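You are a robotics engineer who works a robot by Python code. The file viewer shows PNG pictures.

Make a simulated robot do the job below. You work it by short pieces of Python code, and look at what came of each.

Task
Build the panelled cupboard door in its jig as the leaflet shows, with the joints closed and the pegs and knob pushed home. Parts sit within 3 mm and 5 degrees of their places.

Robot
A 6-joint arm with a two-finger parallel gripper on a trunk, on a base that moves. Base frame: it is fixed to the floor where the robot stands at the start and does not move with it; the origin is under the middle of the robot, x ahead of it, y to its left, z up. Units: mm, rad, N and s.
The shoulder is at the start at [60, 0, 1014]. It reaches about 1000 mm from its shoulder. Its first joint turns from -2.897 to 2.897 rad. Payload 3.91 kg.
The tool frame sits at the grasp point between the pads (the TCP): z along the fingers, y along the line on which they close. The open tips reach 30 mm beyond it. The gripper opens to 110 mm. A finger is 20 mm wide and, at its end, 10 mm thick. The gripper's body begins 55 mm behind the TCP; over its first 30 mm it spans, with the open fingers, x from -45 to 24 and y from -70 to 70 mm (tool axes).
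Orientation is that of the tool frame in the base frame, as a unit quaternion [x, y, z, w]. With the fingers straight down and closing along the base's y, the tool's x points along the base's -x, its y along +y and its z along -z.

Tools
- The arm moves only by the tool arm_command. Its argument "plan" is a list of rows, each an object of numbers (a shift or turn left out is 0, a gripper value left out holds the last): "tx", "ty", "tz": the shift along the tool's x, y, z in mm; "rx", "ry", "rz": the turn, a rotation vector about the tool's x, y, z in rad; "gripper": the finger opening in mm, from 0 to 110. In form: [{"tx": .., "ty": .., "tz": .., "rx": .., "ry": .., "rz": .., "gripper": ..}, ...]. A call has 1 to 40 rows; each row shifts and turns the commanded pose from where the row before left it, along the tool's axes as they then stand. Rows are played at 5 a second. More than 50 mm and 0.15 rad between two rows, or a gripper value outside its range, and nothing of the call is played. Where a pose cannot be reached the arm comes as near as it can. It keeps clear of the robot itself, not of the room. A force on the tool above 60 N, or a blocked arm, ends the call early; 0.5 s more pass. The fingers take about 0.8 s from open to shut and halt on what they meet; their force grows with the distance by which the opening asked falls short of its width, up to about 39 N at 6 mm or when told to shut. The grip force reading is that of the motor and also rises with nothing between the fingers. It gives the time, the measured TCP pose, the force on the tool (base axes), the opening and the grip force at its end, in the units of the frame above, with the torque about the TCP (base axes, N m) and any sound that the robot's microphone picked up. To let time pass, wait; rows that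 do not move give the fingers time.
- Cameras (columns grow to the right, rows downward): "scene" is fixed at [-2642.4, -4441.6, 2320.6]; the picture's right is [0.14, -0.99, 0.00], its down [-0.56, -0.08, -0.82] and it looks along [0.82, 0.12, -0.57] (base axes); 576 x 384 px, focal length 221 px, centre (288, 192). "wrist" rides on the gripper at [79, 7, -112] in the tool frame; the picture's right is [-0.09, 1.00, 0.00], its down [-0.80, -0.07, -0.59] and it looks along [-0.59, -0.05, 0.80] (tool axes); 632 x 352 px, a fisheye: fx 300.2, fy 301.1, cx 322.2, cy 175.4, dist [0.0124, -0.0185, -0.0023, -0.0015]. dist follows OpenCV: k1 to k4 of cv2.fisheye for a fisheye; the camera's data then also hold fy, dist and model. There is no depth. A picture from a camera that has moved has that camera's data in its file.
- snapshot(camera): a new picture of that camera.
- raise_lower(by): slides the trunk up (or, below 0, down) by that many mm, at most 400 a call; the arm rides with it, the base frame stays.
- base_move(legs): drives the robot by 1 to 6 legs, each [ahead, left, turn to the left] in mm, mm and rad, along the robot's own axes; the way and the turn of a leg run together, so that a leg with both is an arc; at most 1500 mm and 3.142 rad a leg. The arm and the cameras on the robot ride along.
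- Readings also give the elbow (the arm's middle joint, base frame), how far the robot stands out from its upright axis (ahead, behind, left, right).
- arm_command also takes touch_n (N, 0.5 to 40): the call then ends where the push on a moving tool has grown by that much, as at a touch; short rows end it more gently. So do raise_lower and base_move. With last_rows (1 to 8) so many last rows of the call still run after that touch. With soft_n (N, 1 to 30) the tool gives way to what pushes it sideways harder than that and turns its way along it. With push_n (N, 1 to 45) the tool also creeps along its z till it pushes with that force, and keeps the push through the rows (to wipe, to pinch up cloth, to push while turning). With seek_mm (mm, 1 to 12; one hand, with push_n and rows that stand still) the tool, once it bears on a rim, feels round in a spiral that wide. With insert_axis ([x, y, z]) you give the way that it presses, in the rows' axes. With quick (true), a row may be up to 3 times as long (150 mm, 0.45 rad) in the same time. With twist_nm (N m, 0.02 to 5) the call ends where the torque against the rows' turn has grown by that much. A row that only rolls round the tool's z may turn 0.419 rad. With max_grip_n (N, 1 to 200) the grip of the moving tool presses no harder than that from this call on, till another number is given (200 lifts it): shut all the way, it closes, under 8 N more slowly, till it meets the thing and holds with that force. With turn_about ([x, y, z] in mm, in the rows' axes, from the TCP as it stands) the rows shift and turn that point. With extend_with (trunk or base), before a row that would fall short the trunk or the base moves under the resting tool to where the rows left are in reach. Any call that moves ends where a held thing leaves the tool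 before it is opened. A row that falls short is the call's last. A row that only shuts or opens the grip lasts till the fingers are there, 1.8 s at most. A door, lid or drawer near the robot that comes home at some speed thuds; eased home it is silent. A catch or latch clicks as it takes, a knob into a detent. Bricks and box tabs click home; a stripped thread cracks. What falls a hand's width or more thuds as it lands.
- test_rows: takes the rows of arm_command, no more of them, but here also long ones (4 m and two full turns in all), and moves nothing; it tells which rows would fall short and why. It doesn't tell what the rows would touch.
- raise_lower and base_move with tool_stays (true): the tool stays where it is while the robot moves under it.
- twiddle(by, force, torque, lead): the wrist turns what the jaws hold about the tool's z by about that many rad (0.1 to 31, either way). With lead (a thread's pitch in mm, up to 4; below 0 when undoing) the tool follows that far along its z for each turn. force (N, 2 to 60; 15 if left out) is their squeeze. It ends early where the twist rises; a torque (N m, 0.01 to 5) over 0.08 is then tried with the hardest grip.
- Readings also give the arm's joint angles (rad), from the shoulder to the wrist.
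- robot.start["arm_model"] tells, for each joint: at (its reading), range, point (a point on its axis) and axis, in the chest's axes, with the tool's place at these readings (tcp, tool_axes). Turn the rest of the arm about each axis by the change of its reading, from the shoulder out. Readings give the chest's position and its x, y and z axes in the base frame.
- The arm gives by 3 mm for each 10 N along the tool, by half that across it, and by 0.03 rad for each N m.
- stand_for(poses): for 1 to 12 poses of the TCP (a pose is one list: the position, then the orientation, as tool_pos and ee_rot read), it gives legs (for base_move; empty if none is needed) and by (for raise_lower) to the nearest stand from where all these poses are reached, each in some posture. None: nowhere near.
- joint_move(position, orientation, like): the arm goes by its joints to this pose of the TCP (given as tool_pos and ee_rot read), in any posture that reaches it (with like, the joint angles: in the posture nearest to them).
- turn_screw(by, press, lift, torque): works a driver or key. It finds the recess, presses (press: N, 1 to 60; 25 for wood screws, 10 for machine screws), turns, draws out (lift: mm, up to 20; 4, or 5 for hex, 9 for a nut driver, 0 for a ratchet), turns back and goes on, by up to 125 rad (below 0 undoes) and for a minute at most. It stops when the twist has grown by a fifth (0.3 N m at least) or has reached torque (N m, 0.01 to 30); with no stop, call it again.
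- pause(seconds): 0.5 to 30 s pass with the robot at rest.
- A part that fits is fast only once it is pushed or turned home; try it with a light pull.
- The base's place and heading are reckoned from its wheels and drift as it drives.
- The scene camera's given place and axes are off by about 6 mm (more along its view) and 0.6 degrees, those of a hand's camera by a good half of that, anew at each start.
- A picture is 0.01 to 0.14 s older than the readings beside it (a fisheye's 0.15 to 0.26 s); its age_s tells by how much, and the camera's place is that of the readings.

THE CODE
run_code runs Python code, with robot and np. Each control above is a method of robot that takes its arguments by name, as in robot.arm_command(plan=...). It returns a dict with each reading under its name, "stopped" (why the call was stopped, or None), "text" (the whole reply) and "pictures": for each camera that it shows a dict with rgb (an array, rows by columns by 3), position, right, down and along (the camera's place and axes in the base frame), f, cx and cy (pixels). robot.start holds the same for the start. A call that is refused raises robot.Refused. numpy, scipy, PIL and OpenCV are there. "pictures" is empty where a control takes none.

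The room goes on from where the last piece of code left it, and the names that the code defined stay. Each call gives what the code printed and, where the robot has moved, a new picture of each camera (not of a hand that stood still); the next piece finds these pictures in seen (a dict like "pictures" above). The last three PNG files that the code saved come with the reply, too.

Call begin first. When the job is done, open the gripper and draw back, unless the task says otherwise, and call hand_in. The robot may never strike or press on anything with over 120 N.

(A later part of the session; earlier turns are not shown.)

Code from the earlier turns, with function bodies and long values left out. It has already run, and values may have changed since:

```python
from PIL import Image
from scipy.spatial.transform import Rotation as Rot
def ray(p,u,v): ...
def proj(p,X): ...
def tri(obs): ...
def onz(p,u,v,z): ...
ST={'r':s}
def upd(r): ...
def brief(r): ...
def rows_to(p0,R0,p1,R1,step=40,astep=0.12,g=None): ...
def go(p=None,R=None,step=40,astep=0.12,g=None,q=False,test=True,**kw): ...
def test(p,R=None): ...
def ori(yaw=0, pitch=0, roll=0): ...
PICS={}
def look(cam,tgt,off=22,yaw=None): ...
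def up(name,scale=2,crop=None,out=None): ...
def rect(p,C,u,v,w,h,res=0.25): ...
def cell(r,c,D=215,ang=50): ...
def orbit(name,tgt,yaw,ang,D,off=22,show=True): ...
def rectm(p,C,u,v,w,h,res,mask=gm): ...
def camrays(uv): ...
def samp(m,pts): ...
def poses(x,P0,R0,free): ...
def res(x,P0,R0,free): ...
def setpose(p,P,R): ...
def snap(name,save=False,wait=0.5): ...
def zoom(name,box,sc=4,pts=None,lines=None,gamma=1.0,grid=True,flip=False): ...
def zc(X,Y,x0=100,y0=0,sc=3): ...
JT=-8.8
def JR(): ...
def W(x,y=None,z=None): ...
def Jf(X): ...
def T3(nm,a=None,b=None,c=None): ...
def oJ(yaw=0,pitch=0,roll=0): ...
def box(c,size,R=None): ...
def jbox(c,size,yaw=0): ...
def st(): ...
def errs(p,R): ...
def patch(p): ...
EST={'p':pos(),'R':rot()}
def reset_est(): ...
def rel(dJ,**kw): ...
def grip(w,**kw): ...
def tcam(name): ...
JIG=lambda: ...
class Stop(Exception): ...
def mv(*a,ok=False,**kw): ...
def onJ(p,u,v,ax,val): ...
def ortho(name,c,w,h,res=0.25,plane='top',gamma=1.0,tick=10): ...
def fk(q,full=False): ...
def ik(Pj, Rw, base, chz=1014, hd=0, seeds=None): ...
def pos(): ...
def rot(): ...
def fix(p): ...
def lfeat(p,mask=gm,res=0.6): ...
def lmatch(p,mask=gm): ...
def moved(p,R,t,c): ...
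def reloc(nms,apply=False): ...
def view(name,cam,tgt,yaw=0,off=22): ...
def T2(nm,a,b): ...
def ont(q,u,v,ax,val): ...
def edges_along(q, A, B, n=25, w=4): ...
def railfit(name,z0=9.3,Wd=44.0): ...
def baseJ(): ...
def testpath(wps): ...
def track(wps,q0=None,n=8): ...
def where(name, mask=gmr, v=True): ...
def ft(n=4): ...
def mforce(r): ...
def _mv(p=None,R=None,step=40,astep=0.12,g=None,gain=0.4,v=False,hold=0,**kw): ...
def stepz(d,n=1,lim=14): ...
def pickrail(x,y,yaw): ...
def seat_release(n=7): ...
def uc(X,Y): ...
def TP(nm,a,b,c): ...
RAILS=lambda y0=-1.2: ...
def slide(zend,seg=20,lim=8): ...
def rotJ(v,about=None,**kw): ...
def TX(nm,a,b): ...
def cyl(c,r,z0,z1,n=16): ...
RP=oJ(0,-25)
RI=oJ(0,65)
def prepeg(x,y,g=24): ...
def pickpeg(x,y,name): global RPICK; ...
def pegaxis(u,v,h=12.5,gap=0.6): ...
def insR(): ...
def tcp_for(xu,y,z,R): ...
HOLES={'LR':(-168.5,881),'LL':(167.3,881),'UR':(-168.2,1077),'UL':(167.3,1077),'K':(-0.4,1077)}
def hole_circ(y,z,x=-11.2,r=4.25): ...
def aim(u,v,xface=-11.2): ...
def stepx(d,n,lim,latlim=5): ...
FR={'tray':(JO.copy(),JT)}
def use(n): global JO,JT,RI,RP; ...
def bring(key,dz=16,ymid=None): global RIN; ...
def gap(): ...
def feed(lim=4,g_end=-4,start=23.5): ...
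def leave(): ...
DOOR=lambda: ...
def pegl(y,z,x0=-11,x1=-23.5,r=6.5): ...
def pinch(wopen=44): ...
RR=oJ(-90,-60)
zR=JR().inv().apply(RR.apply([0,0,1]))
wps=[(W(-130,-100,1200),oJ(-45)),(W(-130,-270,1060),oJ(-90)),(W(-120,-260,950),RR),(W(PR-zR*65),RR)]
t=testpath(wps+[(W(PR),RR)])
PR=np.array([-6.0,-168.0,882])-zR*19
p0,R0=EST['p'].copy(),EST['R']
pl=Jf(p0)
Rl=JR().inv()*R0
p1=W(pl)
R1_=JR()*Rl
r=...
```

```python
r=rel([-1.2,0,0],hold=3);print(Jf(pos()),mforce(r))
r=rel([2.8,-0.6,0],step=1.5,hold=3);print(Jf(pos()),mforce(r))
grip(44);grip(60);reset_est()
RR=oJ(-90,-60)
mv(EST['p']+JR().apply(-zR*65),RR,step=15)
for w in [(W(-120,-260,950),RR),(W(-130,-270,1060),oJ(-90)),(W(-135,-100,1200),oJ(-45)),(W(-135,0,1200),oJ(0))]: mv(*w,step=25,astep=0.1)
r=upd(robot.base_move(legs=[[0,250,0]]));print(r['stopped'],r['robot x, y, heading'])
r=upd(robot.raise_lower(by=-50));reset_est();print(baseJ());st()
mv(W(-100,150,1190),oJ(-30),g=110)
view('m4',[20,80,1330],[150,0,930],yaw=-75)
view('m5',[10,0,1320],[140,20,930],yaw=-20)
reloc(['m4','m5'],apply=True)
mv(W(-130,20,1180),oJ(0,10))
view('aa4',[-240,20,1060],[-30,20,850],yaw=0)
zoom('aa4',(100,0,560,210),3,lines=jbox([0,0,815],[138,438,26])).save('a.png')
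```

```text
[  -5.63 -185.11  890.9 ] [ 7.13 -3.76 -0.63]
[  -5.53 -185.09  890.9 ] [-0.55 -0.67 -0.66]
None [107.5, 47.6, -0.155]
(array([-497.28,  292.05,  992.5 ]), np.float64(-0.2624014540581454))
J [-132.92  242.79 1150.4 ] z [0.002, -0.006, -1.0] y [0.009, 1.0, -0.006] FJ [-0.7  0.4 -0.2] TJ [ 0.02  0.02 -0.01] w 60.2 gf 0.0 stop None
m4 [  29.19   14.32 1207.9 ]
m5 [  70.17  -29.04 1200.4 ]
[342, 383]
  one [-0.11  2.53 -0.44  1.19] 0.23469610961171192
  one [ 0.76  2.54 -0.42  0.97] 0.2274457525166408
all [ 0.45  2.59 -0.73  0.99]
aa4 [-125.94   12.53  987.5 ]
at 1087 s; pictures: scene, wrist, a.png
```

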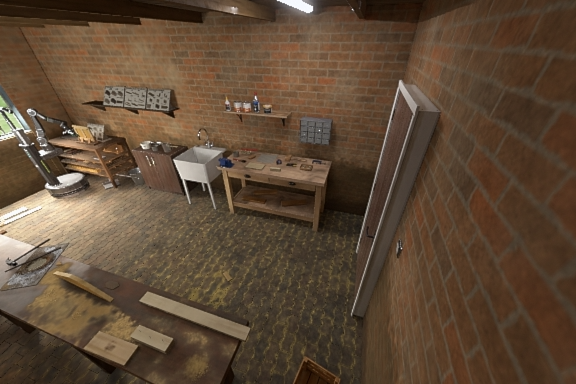

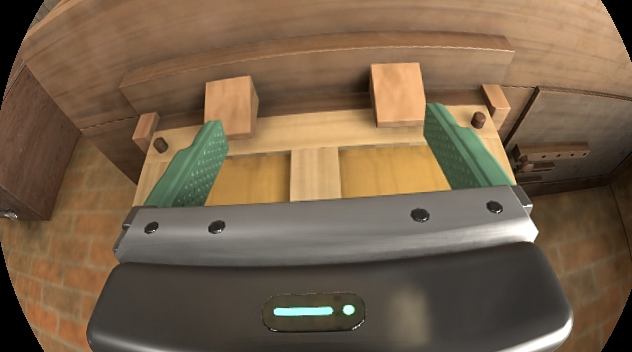

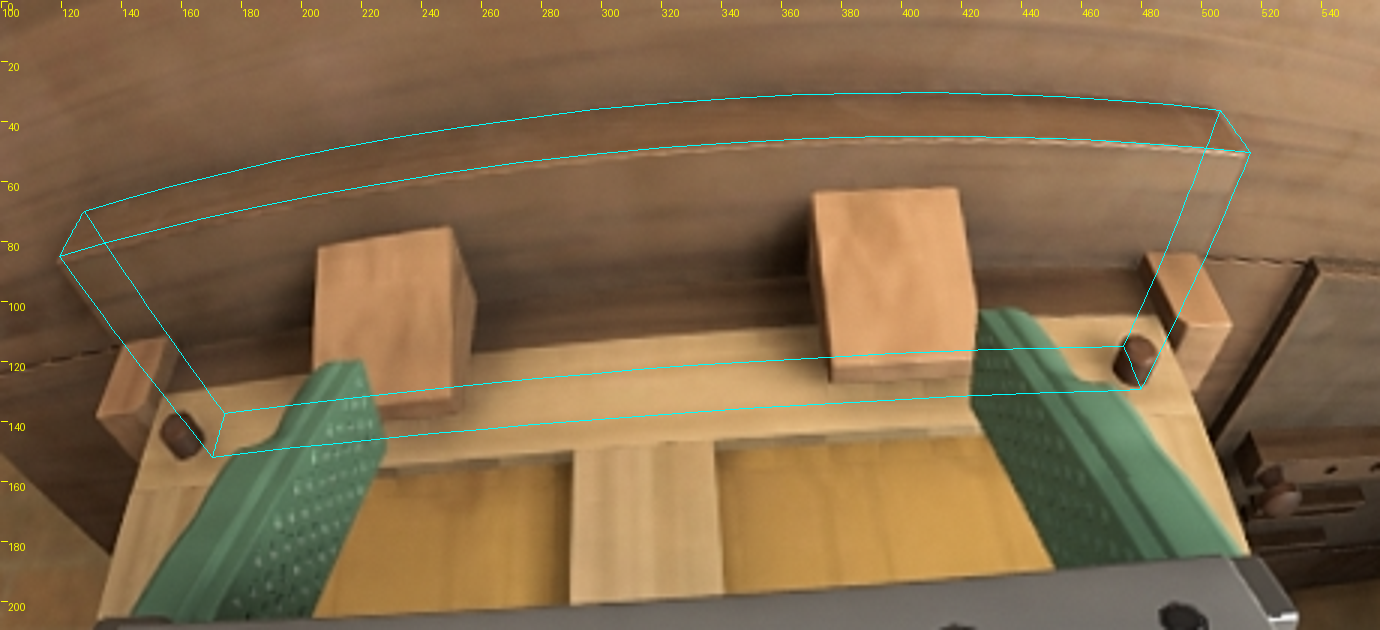

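```python
cR=onJ(PICS['aa4'],*zc(57,261),2,828);cL=onJ(PICS['aa4'],*zc(1243,153),2,828);print(cR,cL)
a=np.degrees(np.arctan2(cR[0]-cL[0],cL[1]-cR[1]));c=(cR+cL)/2+Rot.from_euler('z',a,degrees=True).apply([69.2,0,0]);c[2]=0
print(a,c);FR['door']=(W(c),JT+a)
mv(W(-130,100,990),oJ(0),step=25)
mv(W(-120,400,970),oJ(0),step=30)
view('kn1',[0,380,935],[152,345,840],yaw=-10,off=20)
if 'kn1' not in PICS: view('kn1',[5,380,965],[152,345,840],yaw=0,off=22)
mv(W(130,345,930),oJ(0),step=25)
mv(W(156.5,339.5,905),RP,step=20,g=44);snap('kn2')
uv=proj(PICS['kn1'],W(151,339,840));u,v=uv.astype(int);print(uv)
zoom('kn1',(u-40,v-40,u+40,v+40),9,gamma=0.6).save('a.png');zoom('kn2',(283,95,363,175),9,gamma=0.6).save('b.png')
```

```text
[ -67.07 -221.81  828.  ] [-68.61 215.67 828.  ]
0.20265287890721984 [ 1.36 -2.82  0.  ]
kn1 [128.77 348.97 893.7 ]
[308.41  83.58]
at 1098 s; pictures: scene, wrist, a.png, b.png
```

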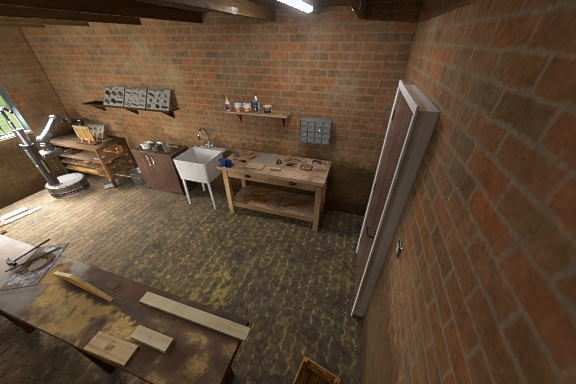

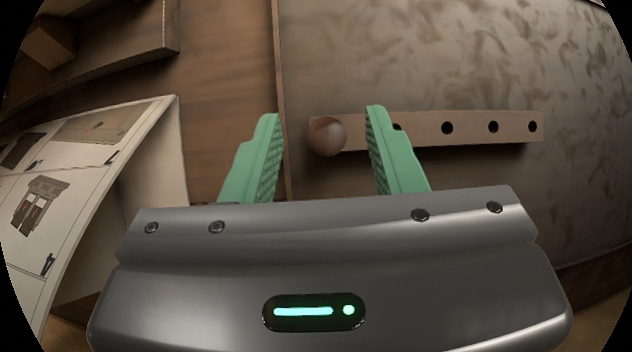

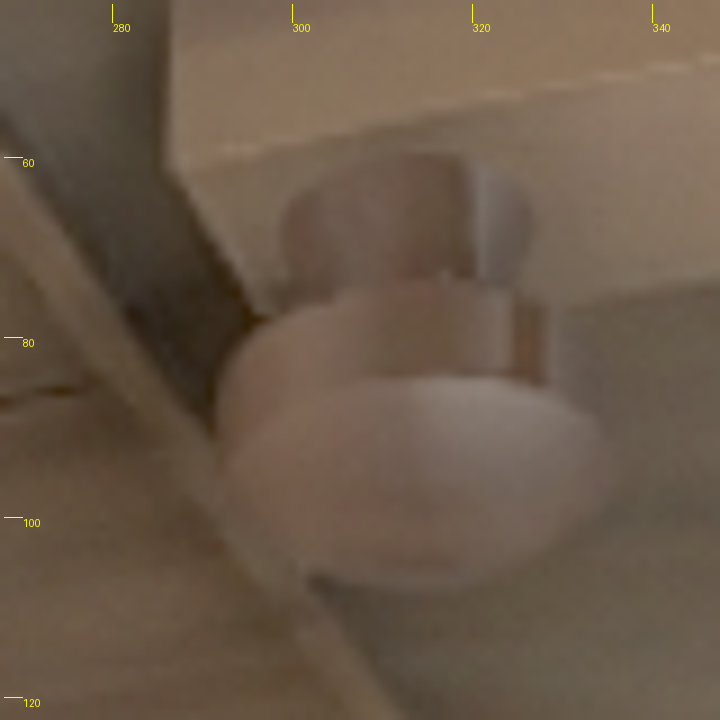

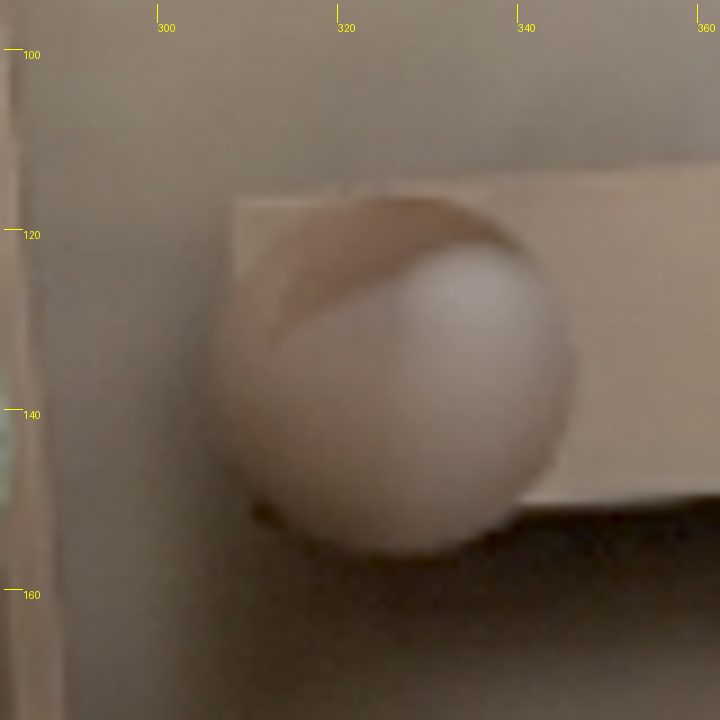

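```python
X,e=tri([(PICS['kn1'],313.8,94.2),(PICS['kn2'],326.4,136.3)]);KN=Jf(X);print(KN,e)
L=cyl(KN,13,KN[2]-7,KN[2],24)+cyl(KN,9,828,828,24)
zoom('kn1',(u-40,v-40,u+40,v+40),9,gamma=0.6,lines=L).save('a.png');zoom('kn2',(283,95,363,175),9,gamma=0.6,lines=L).save('b.png')
```

```text
[152.87 341.54 846.87] [array([ 0.1, -0. ]), array([-0.1, -0. ])]
at 1098 s; pictures: a.png, b.png
```

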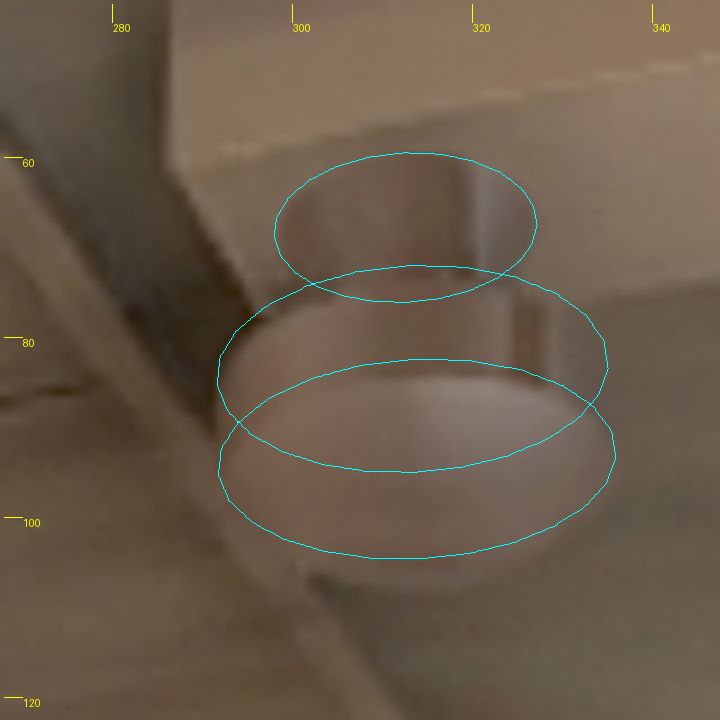

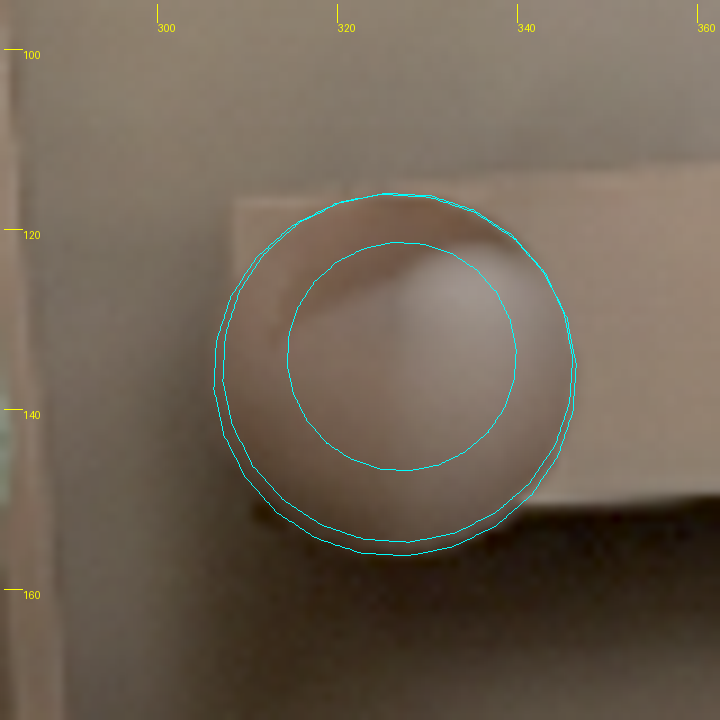

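```python
mv(W(152.7+6.1,341.5,885),RP,step=10,g=38)
mv(W(152.7+6.1,341.5,866),RP,step=6,touch_n=3,v=True)
rel([0,0,-11],step=1.0,touch_n=2.5,ok=True)
rel([0,0,3]);grip(0);st();RPICK=EST['R']
snap('y5a')
rel([0,0,6],step=1.5,v=True);rel([0,0,32],step=4,v=True)
snap('y5b')
Image.fromarray(np.hstack([np.array(zoom('y5'+k,(285,95,360,185),8,gamma=0.6)) for k in 'ab'])).save('a.png')
```

```text
J [158.9  342.62 867.4 ] z [-0.425, -0.006, -0.905] y [-0.005, 1.0, -0.004] FJ [-0.3  0.2 -0.5] TJ [-0.02 -0.   -0.01] w 38.5 gf 0.0 stop None
J [159.13 341.84 859.7 ] z [-0.425, -0.006, -0.905] y [-0.005, 1.0, -0.004] FJ [-0.4  0.7  0.6] TJ [0.02 0.02 0.  ] w 38.5 gf 0.1 stop stopped in row 9: the force on the tool changed by as much as was asked; the commanded pose now lies on the row's line, as far along as the tool got
J [158.97 342.22 864.4 ] z [-0.421, -0.003, -0.907] y [-0.001, 1.0, -0.003] FJ [ 0.1 -1.   0.1] TJ [ 0.   -0.02  0.01] w 24.2 gf 39.2 stop None
J [158.51 341.24 870.6 ] z [-0.421, -0.003, -0.907] y [0.001, 1.0, -0.003] FJ [-1.2  0.1 -0.2] TJ [-0.04  0.04 -0.01] w 24.2 gf 39.0 stop None
J [158.93 342.42 901.6 ] z [-0.421, -0.001, -0.907] y [0.002, 1.0, -0.002] FJ [0.5 0.1 0.2] TJ [ 0.03 -0.02  0.02] w 24.2 gf 39.2 stop None
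at 1108 s; pictures: scene, wrist, a.png
```

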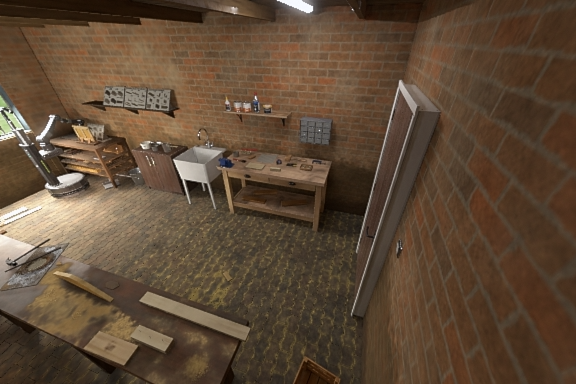

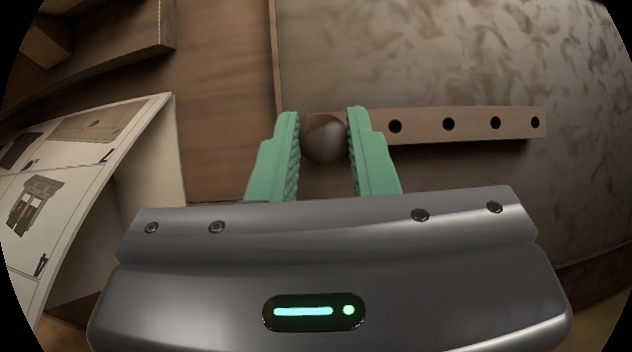

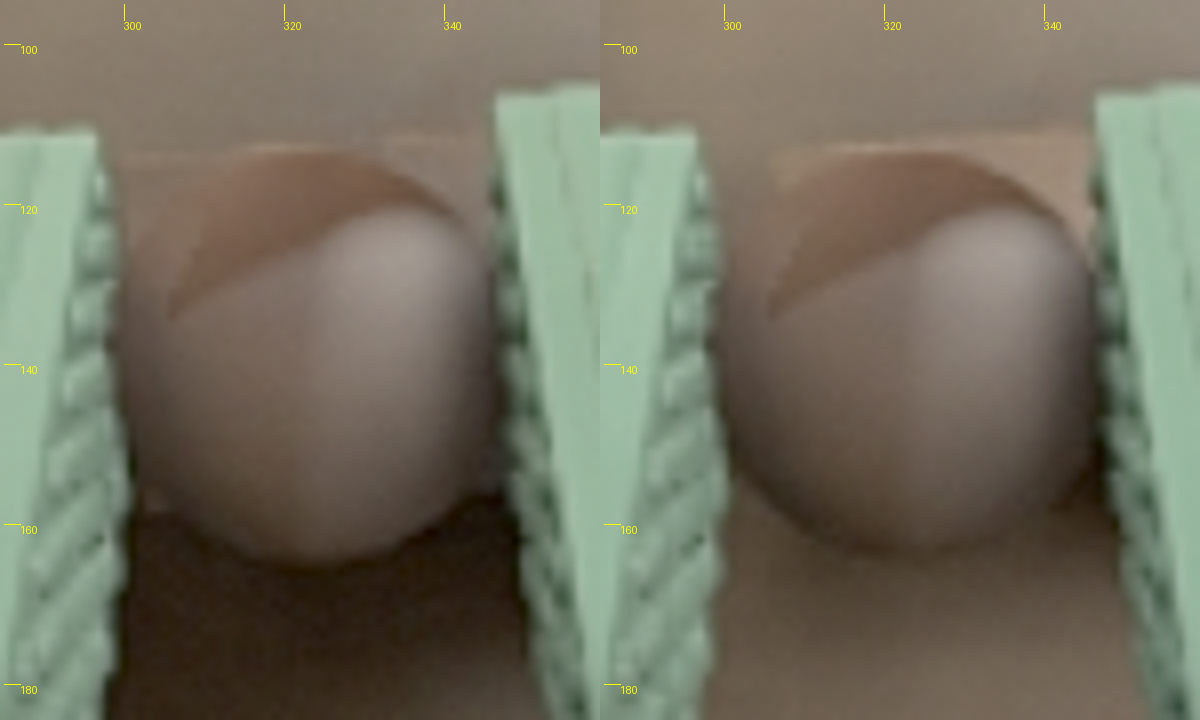

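```python
PT,PB_,PD=pegaxis(323.6,139.4,h=19.5,gap=3.2);print(PT,PB_,PD)
bring('K',dz=25)
zoom('z1',(285,75,365,175),9,lines=hole_circ(*HOLES['K'])).save('a.png')
```

```text
[-0.74  0.66 16.33] [-9.02  0.74 33.99] [-0.42  0.    0.91]
13
every row is in reach
J [ -77.59   -0.84 1108.1 ] z [0.907, -0.006, -0.422] y [0.009, 1.0, 0.004] FJ [0.1 0.3 0.1] TJ [-0.    0.01 -0.01] w 24.2 gf 38.8 stop None
[0.979, 0.22, 0.0, 1.703, 1.288, 0.902, -1.688]
at 1126 s; pictures: scene, wrist, a.png
```

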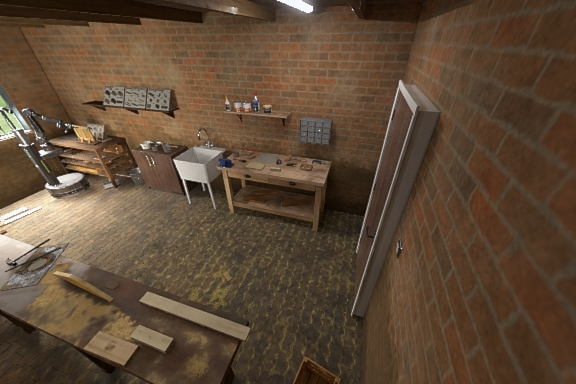

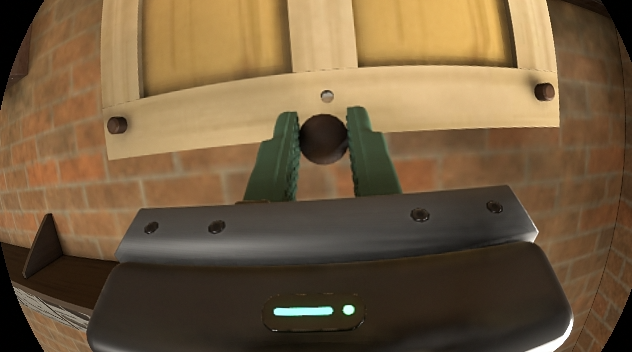

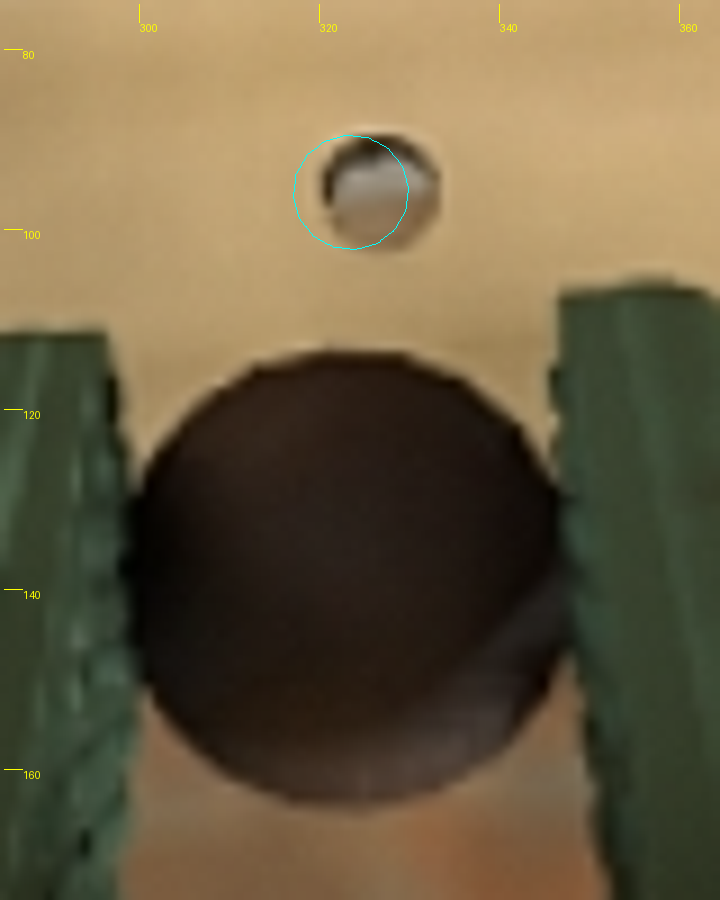

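```python
PT,PB_,PD=pegaxis(323.3,139.0,h=19.5,gap=3.2)
e=aim(326.8,95.8);print(e)
rel([0,e[1],e[2]+0.5],step=5)
F=feed(2.5,g_end=-3.5,start=25)
```

```text
hole [ -11.2     1.62 1077.48] head base [ -42.99   -0.51 1101.76] dir [ 1. -0.  0.]
[ 31.79   2.15 -24.3 ]
gap 24.0 [ -71.39    0.3  1084.7 ] F [ 0.1 -0.2 -0.1] T [0.04 0.02 0.02] w 24.2
gap 23.0 [ -69.23    0.73 1084.9 ] F [0.2 0.3 0. ] T [ 0.   -0.01 -0.01] w 24.2
gap 22.0 [ -67.33    0.82 1083.5 ] F [ 0.1 -0.3 -0.1] T [ 0.03 -0.01 -0.01] w 24.2
gap 21.0 [ -66.41    1.46 1083.9 ] F [-0.1  0.  -0.1] T [ 0.02 -0.02 -0.01] w 24.2
gap 20.0 [ -65.99    0.71 1085.2 ] F [-0.1 -0.  -0.3] T [ 0.01 -0.01  0.  ] w 24.2
gap 19.0 [ -65.46    0.49 1084.6 ] F [0.2 0.2 0. ] T [-0.02 -0.01 -0.01] w 24.2
gap 18.0 [ -64.29    0.16 1085.1 ] F [-0.5 -0.1 -0.3] T [0.04 0.03 0.04] w 24.2
gap 17.0 [ -63.3     0.92 1084.7 ] F [-0.1  0.  -0.1] T [-0.02  0.02  0.  ] w 24.2
gap 16.0 [ -61.1     1.76 1085.3 ] F [-0.1  0.1 -0. ] T [-0.01 -0.   -0.01] w 24.2
gap 14.0 [ -58.84    0.89 1083.5 ] F [-0.2 -0.1 -0.8] T [-0.04  0.02  0.03] w 24.2
gap 12.0 [ -58.27    0.47 1083.3 ] F [-0.1  0.5  0.2] T [-0.01  0.01  0.01] w 24.2
gap 10.0 [ -57.05    1.06 1085.2 ] F [ 0.   0.3 -0.9] T [-0.01  0.04  0.  ] w 24.2
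gap 8.0 [ -52.59    1.03 1084.6 ] F [ 0.  -0.1 -0.7] T [-0.04  0.04  0.  ] w 24.2
gap 6.0 [ -52.28    1.68 1083.8 ] F [ 0.1 -0.1 -0.5] T [-0.03  0.01 -0.01] w 24.2
gap 4.0 [ -50.38    0.45 1085.  ] F [0.2 0.3 0.2] T [0.04 0.01 0.04] w 24.2
gap 2.0 [ -48.01    0.81 1084.7 ] F [-0.2  0.2 -0.3] T [-0.    0.01  0.05] w 24.2
gap 1.0 [ -47.6     0.77 1084.1 ] F [-0.1  0.2 -0.3] T [ 0.02 -0.02  0.01] w 24.2
gap 0.0 [ -47.61    0.87 1084.1 ] F [-0.2 -0.1 -0.4] T [-0.03 -0.01  0.  ] w 24.2
gap -1.0 [ -45.13    0.54 1084.  ] F [0.  0.1 0.4] T [-0.02 -0.    0.  ] w 24.2
gap -2.0 [ -44.69    0.3  1084.2 ] F [-0.1  0.3  1. ] T [-0.01 -0.08  0.02] w 24.2
gap -3.0 [ -43.34    2.73 1083.3 ] F [-0.4 -0.5  0.8] T [-0.02 -0.06 -0.02] w 24.2
gap -4.0 [ -42.44    1.45 1084.5 ] F [-0.6  0.8  1.6] T [ 0.02 -0.02  0.03] w 24.2
at 1149 s; pictures: scene, wrist
```

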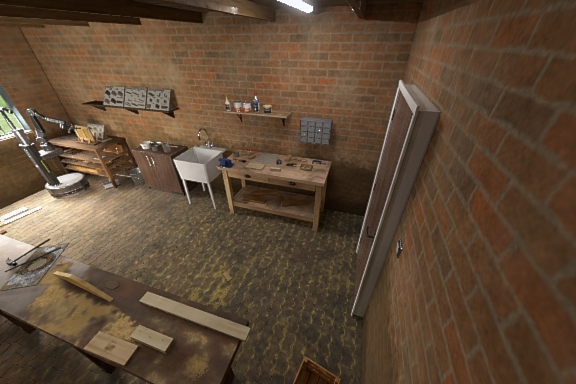

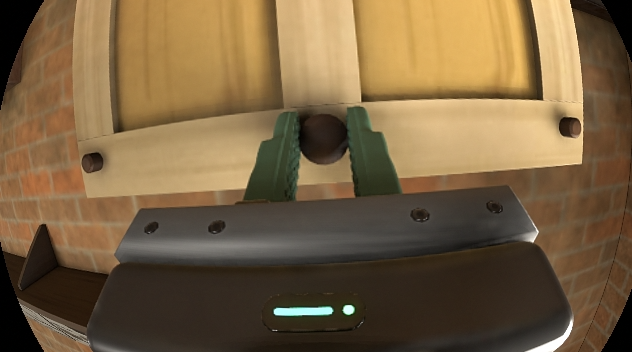

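```python
rel([-1.5,0,0],step=1)
grip(44);reset_est()
rel([-50,0,12],step=10)
mv(W(-115,0,1140),RI,step=25)
mv(W(-125,0,1175),oJ(0),step=25,g=75)
mv(W(-20,2,1175),oJ(-90),step=25)
mv(W(-20,2,1145),oJ(-90),step=15,v=True);snap('pk0')
zoom('pk0',(270,50,390,150),7,gamma=0.8,lines=jbox([0,0,1103.2],[22,380,0])+hole_circ(1,1077,-11,9)+hole_circ(1,1077,-31.3,13)).save('a.png')
print(onJ(PICS['pk0'],335,100,2,1077))
```

```text
J [ -21.24    1.02 1143.8 ] z [-0.002, 0.001, -1.0] y [1.0, 0.002, -0.002] FJ [ 0.  -0.3 -0.6] TJ [ 0.    0.   -0.01] w 75.3 gf 0.0 stop None
[ -13.57    0.49 1077.  ]
at 1162 s; pictures: scene, wrist, a.png
```

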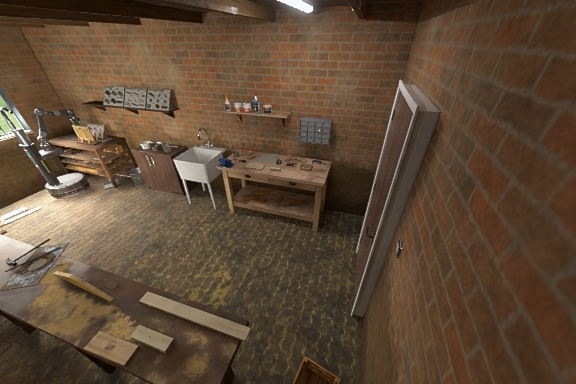

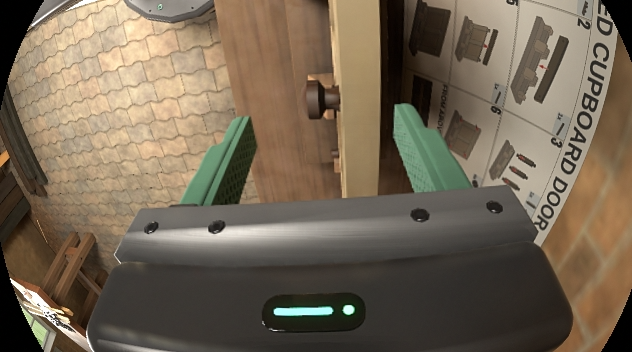

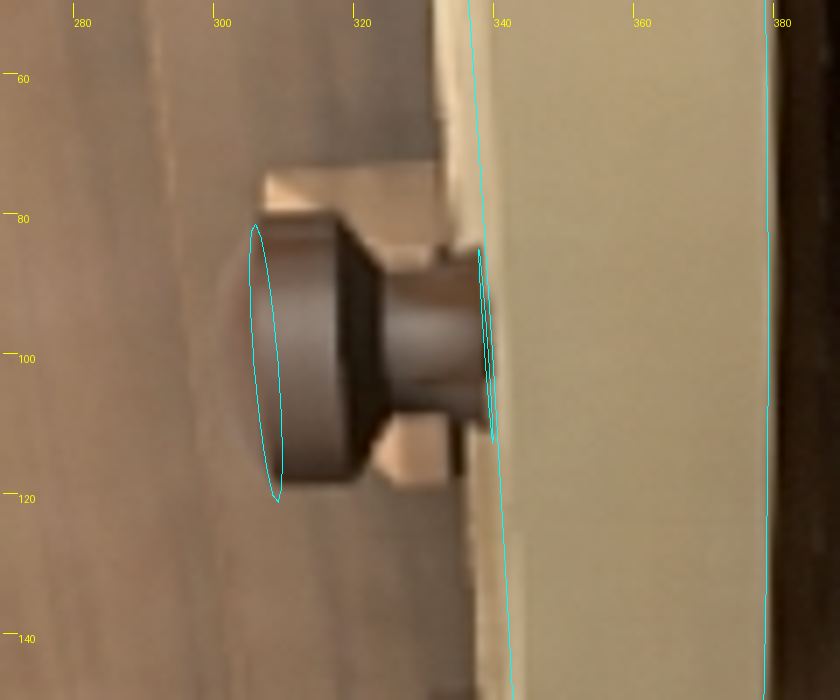

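```python
mv(W(-11.7,1.5,1145),oJ(-90),step=10)
mv(W(-11.7,1.5,1092),oJ(-90),step=8,touch_n=3,v=True)
grip(56);grip(0);upd(robot.arm_command(plan=[{}]*4));st();print(mforce(ST['r']))
grip(56);grip(75)
rel([0,0,55],step=15)
mv(W(-19,2,1146),oJ(-90),step=10);snap('pk1')
mv(W(-19,170,1146),oJ(-90),step=25);snap('pk2')
mv(W(-19,-166,1146),oJ(-90),step=25);snap('pk3')
Image.fromarray(np.hstack([np.array(zoom(n,(295,25,385,130),5,gamma=0.8,lines=jbox([0,0,1103.2],[22,380,0]))) for n in('pk2','pk1','pk3')])).save('a.png')
```

```text
J [ -11.88    1.33 1091.  ] z [-0.002, 0.001, -1.0] y [1.0, 0.002, -0.002] FJ [ 0.  -0.9  0. ] TJ [-0.03  0.01 -0.02] w 75.3 gf 0.1 stop None
J [ -11.39    2.11 1091.6 ] z [-0.003, 0.003, -1.0] y [1.0, 0.0, -0.003] FJ [ 0.6  1.1 -0.2] TJ [-0.03  0.05 -0.03] w 44.9 gf 38.9 stop None
[ 0.06  0.53 -0.39]
at 1183 s; pictures: scene, wrist, a.png
```

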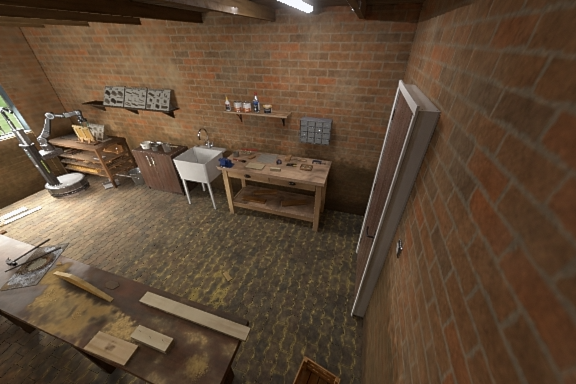

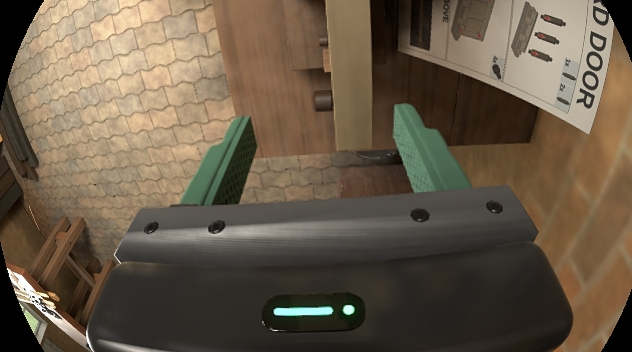

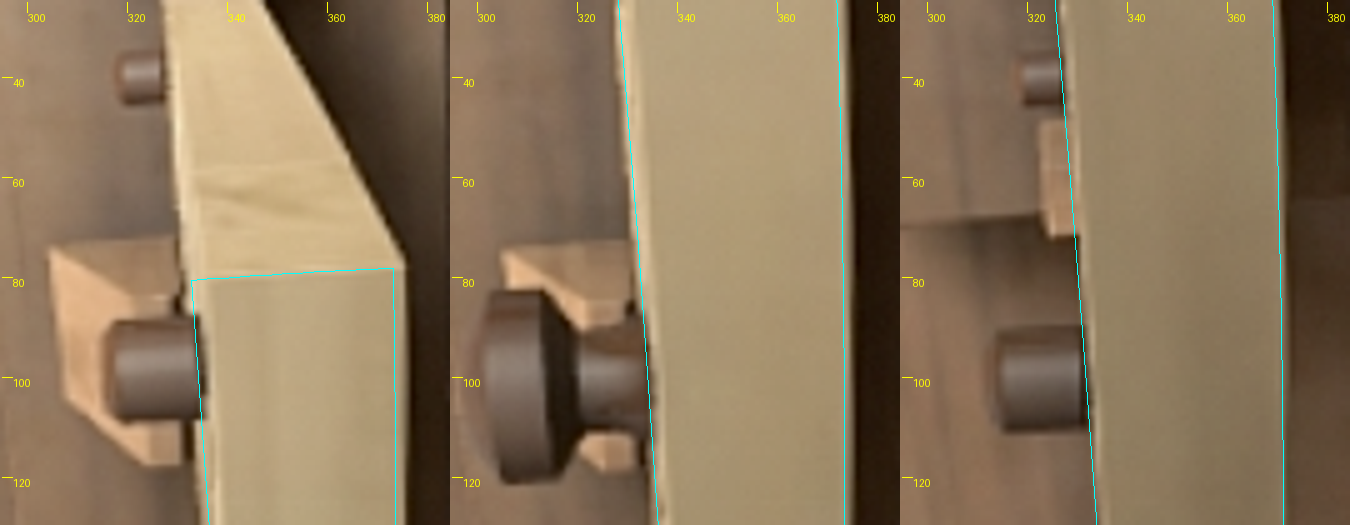

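```python
mv(W(-19,-166,1165),oJ(-90),step=20)
mv(W(-150,-60,1170),oJ(0,10),step=30,g=110)
view('f1',[-310,-20,1120],[-10,-20,1020],yaw=0)
view('f2',[-300,-20,985],[-10,-20,915],yaw=0)
ortho('f1',[-11,0,1020],460,200,0.35,'front',tick=20).save('a.png')
ortho('f2',[-11,0,915],460,190,0.35,'front',tick=20).save('b.png')
mv(W(-200,-20,1120),oJ(0,45),step=25,v=True)
snap('f3',save=True)
```

```text
f1 [-174.44  -27.15 1109.8 ]
f2 [-164.73  -27.2   984.3 ]
J [-198.62  -21.11 1118.7 ] z [0.706, -0.003, -0.708] y [0.007, 1.0, 0.002] FJ [-0.2  0.2  0.1] TJ [ 0.   -0.01  0.01] w 110.1 gf 0.1 stop None
at 1194 s; pictures: scene, wrist, a.png, b.png, f3.png
```

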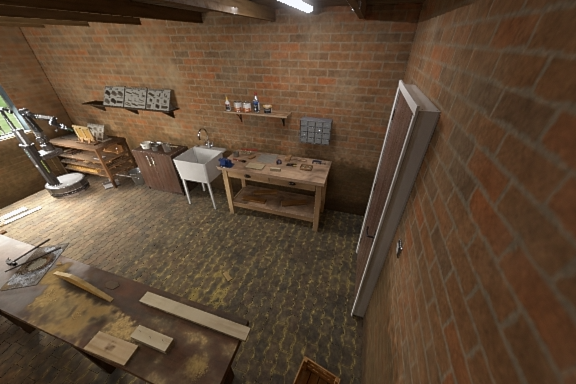

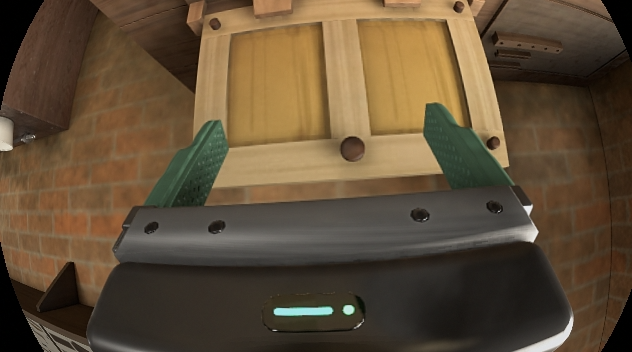

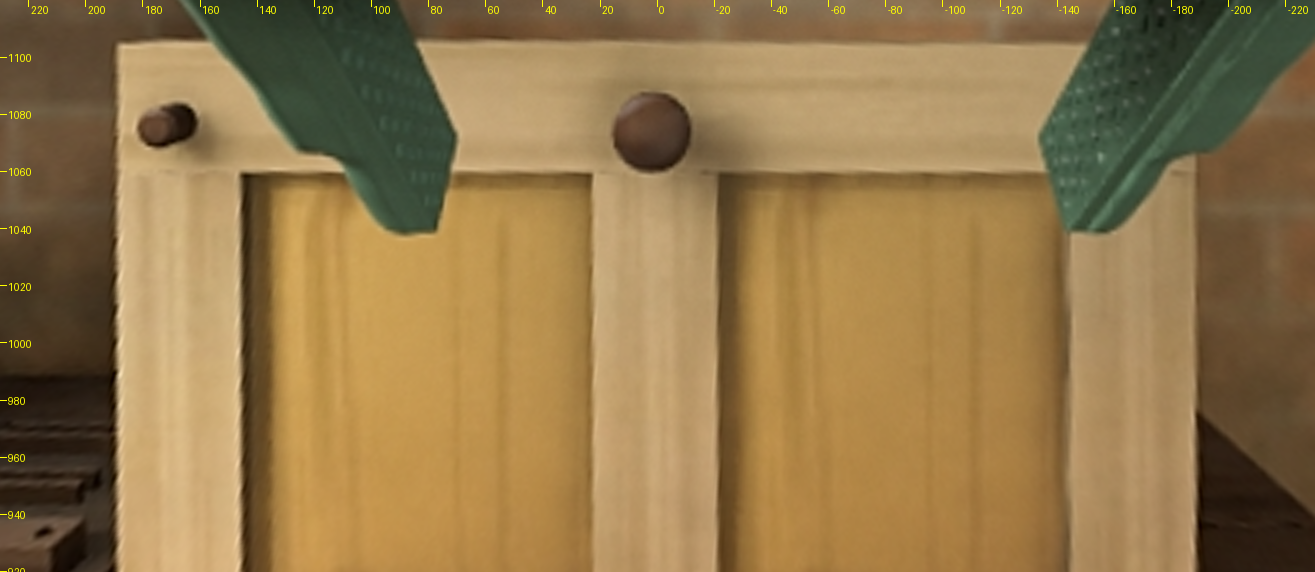

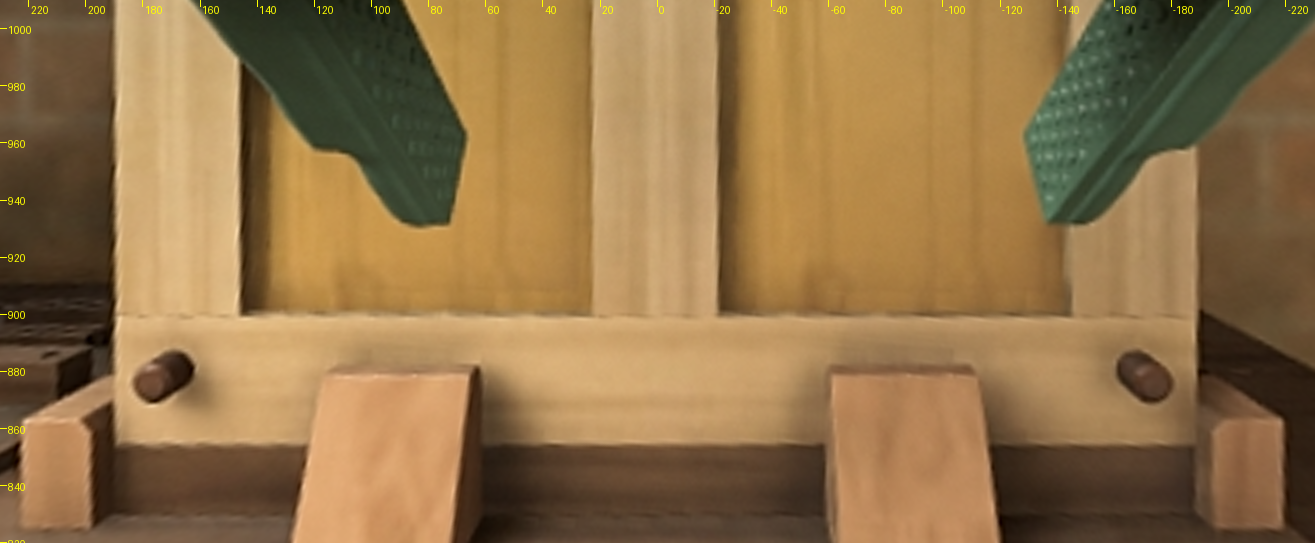

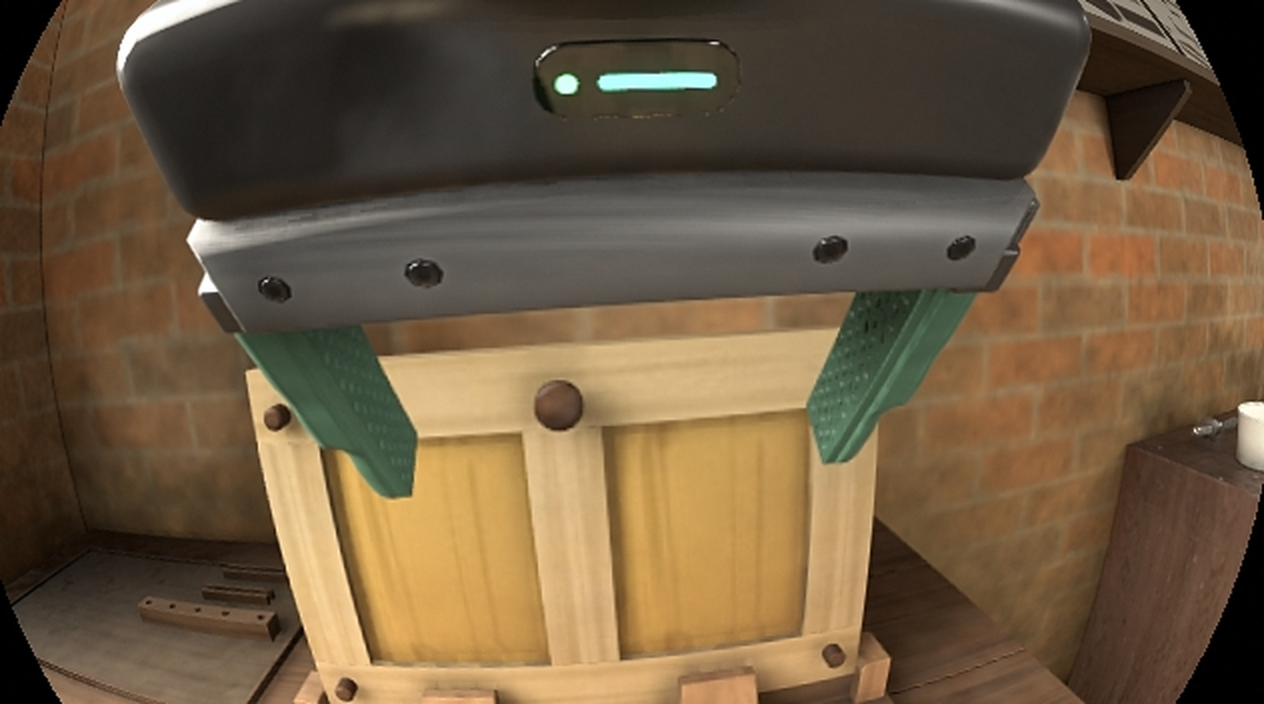

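Request:
hand_in()

```text
Handed in.
```

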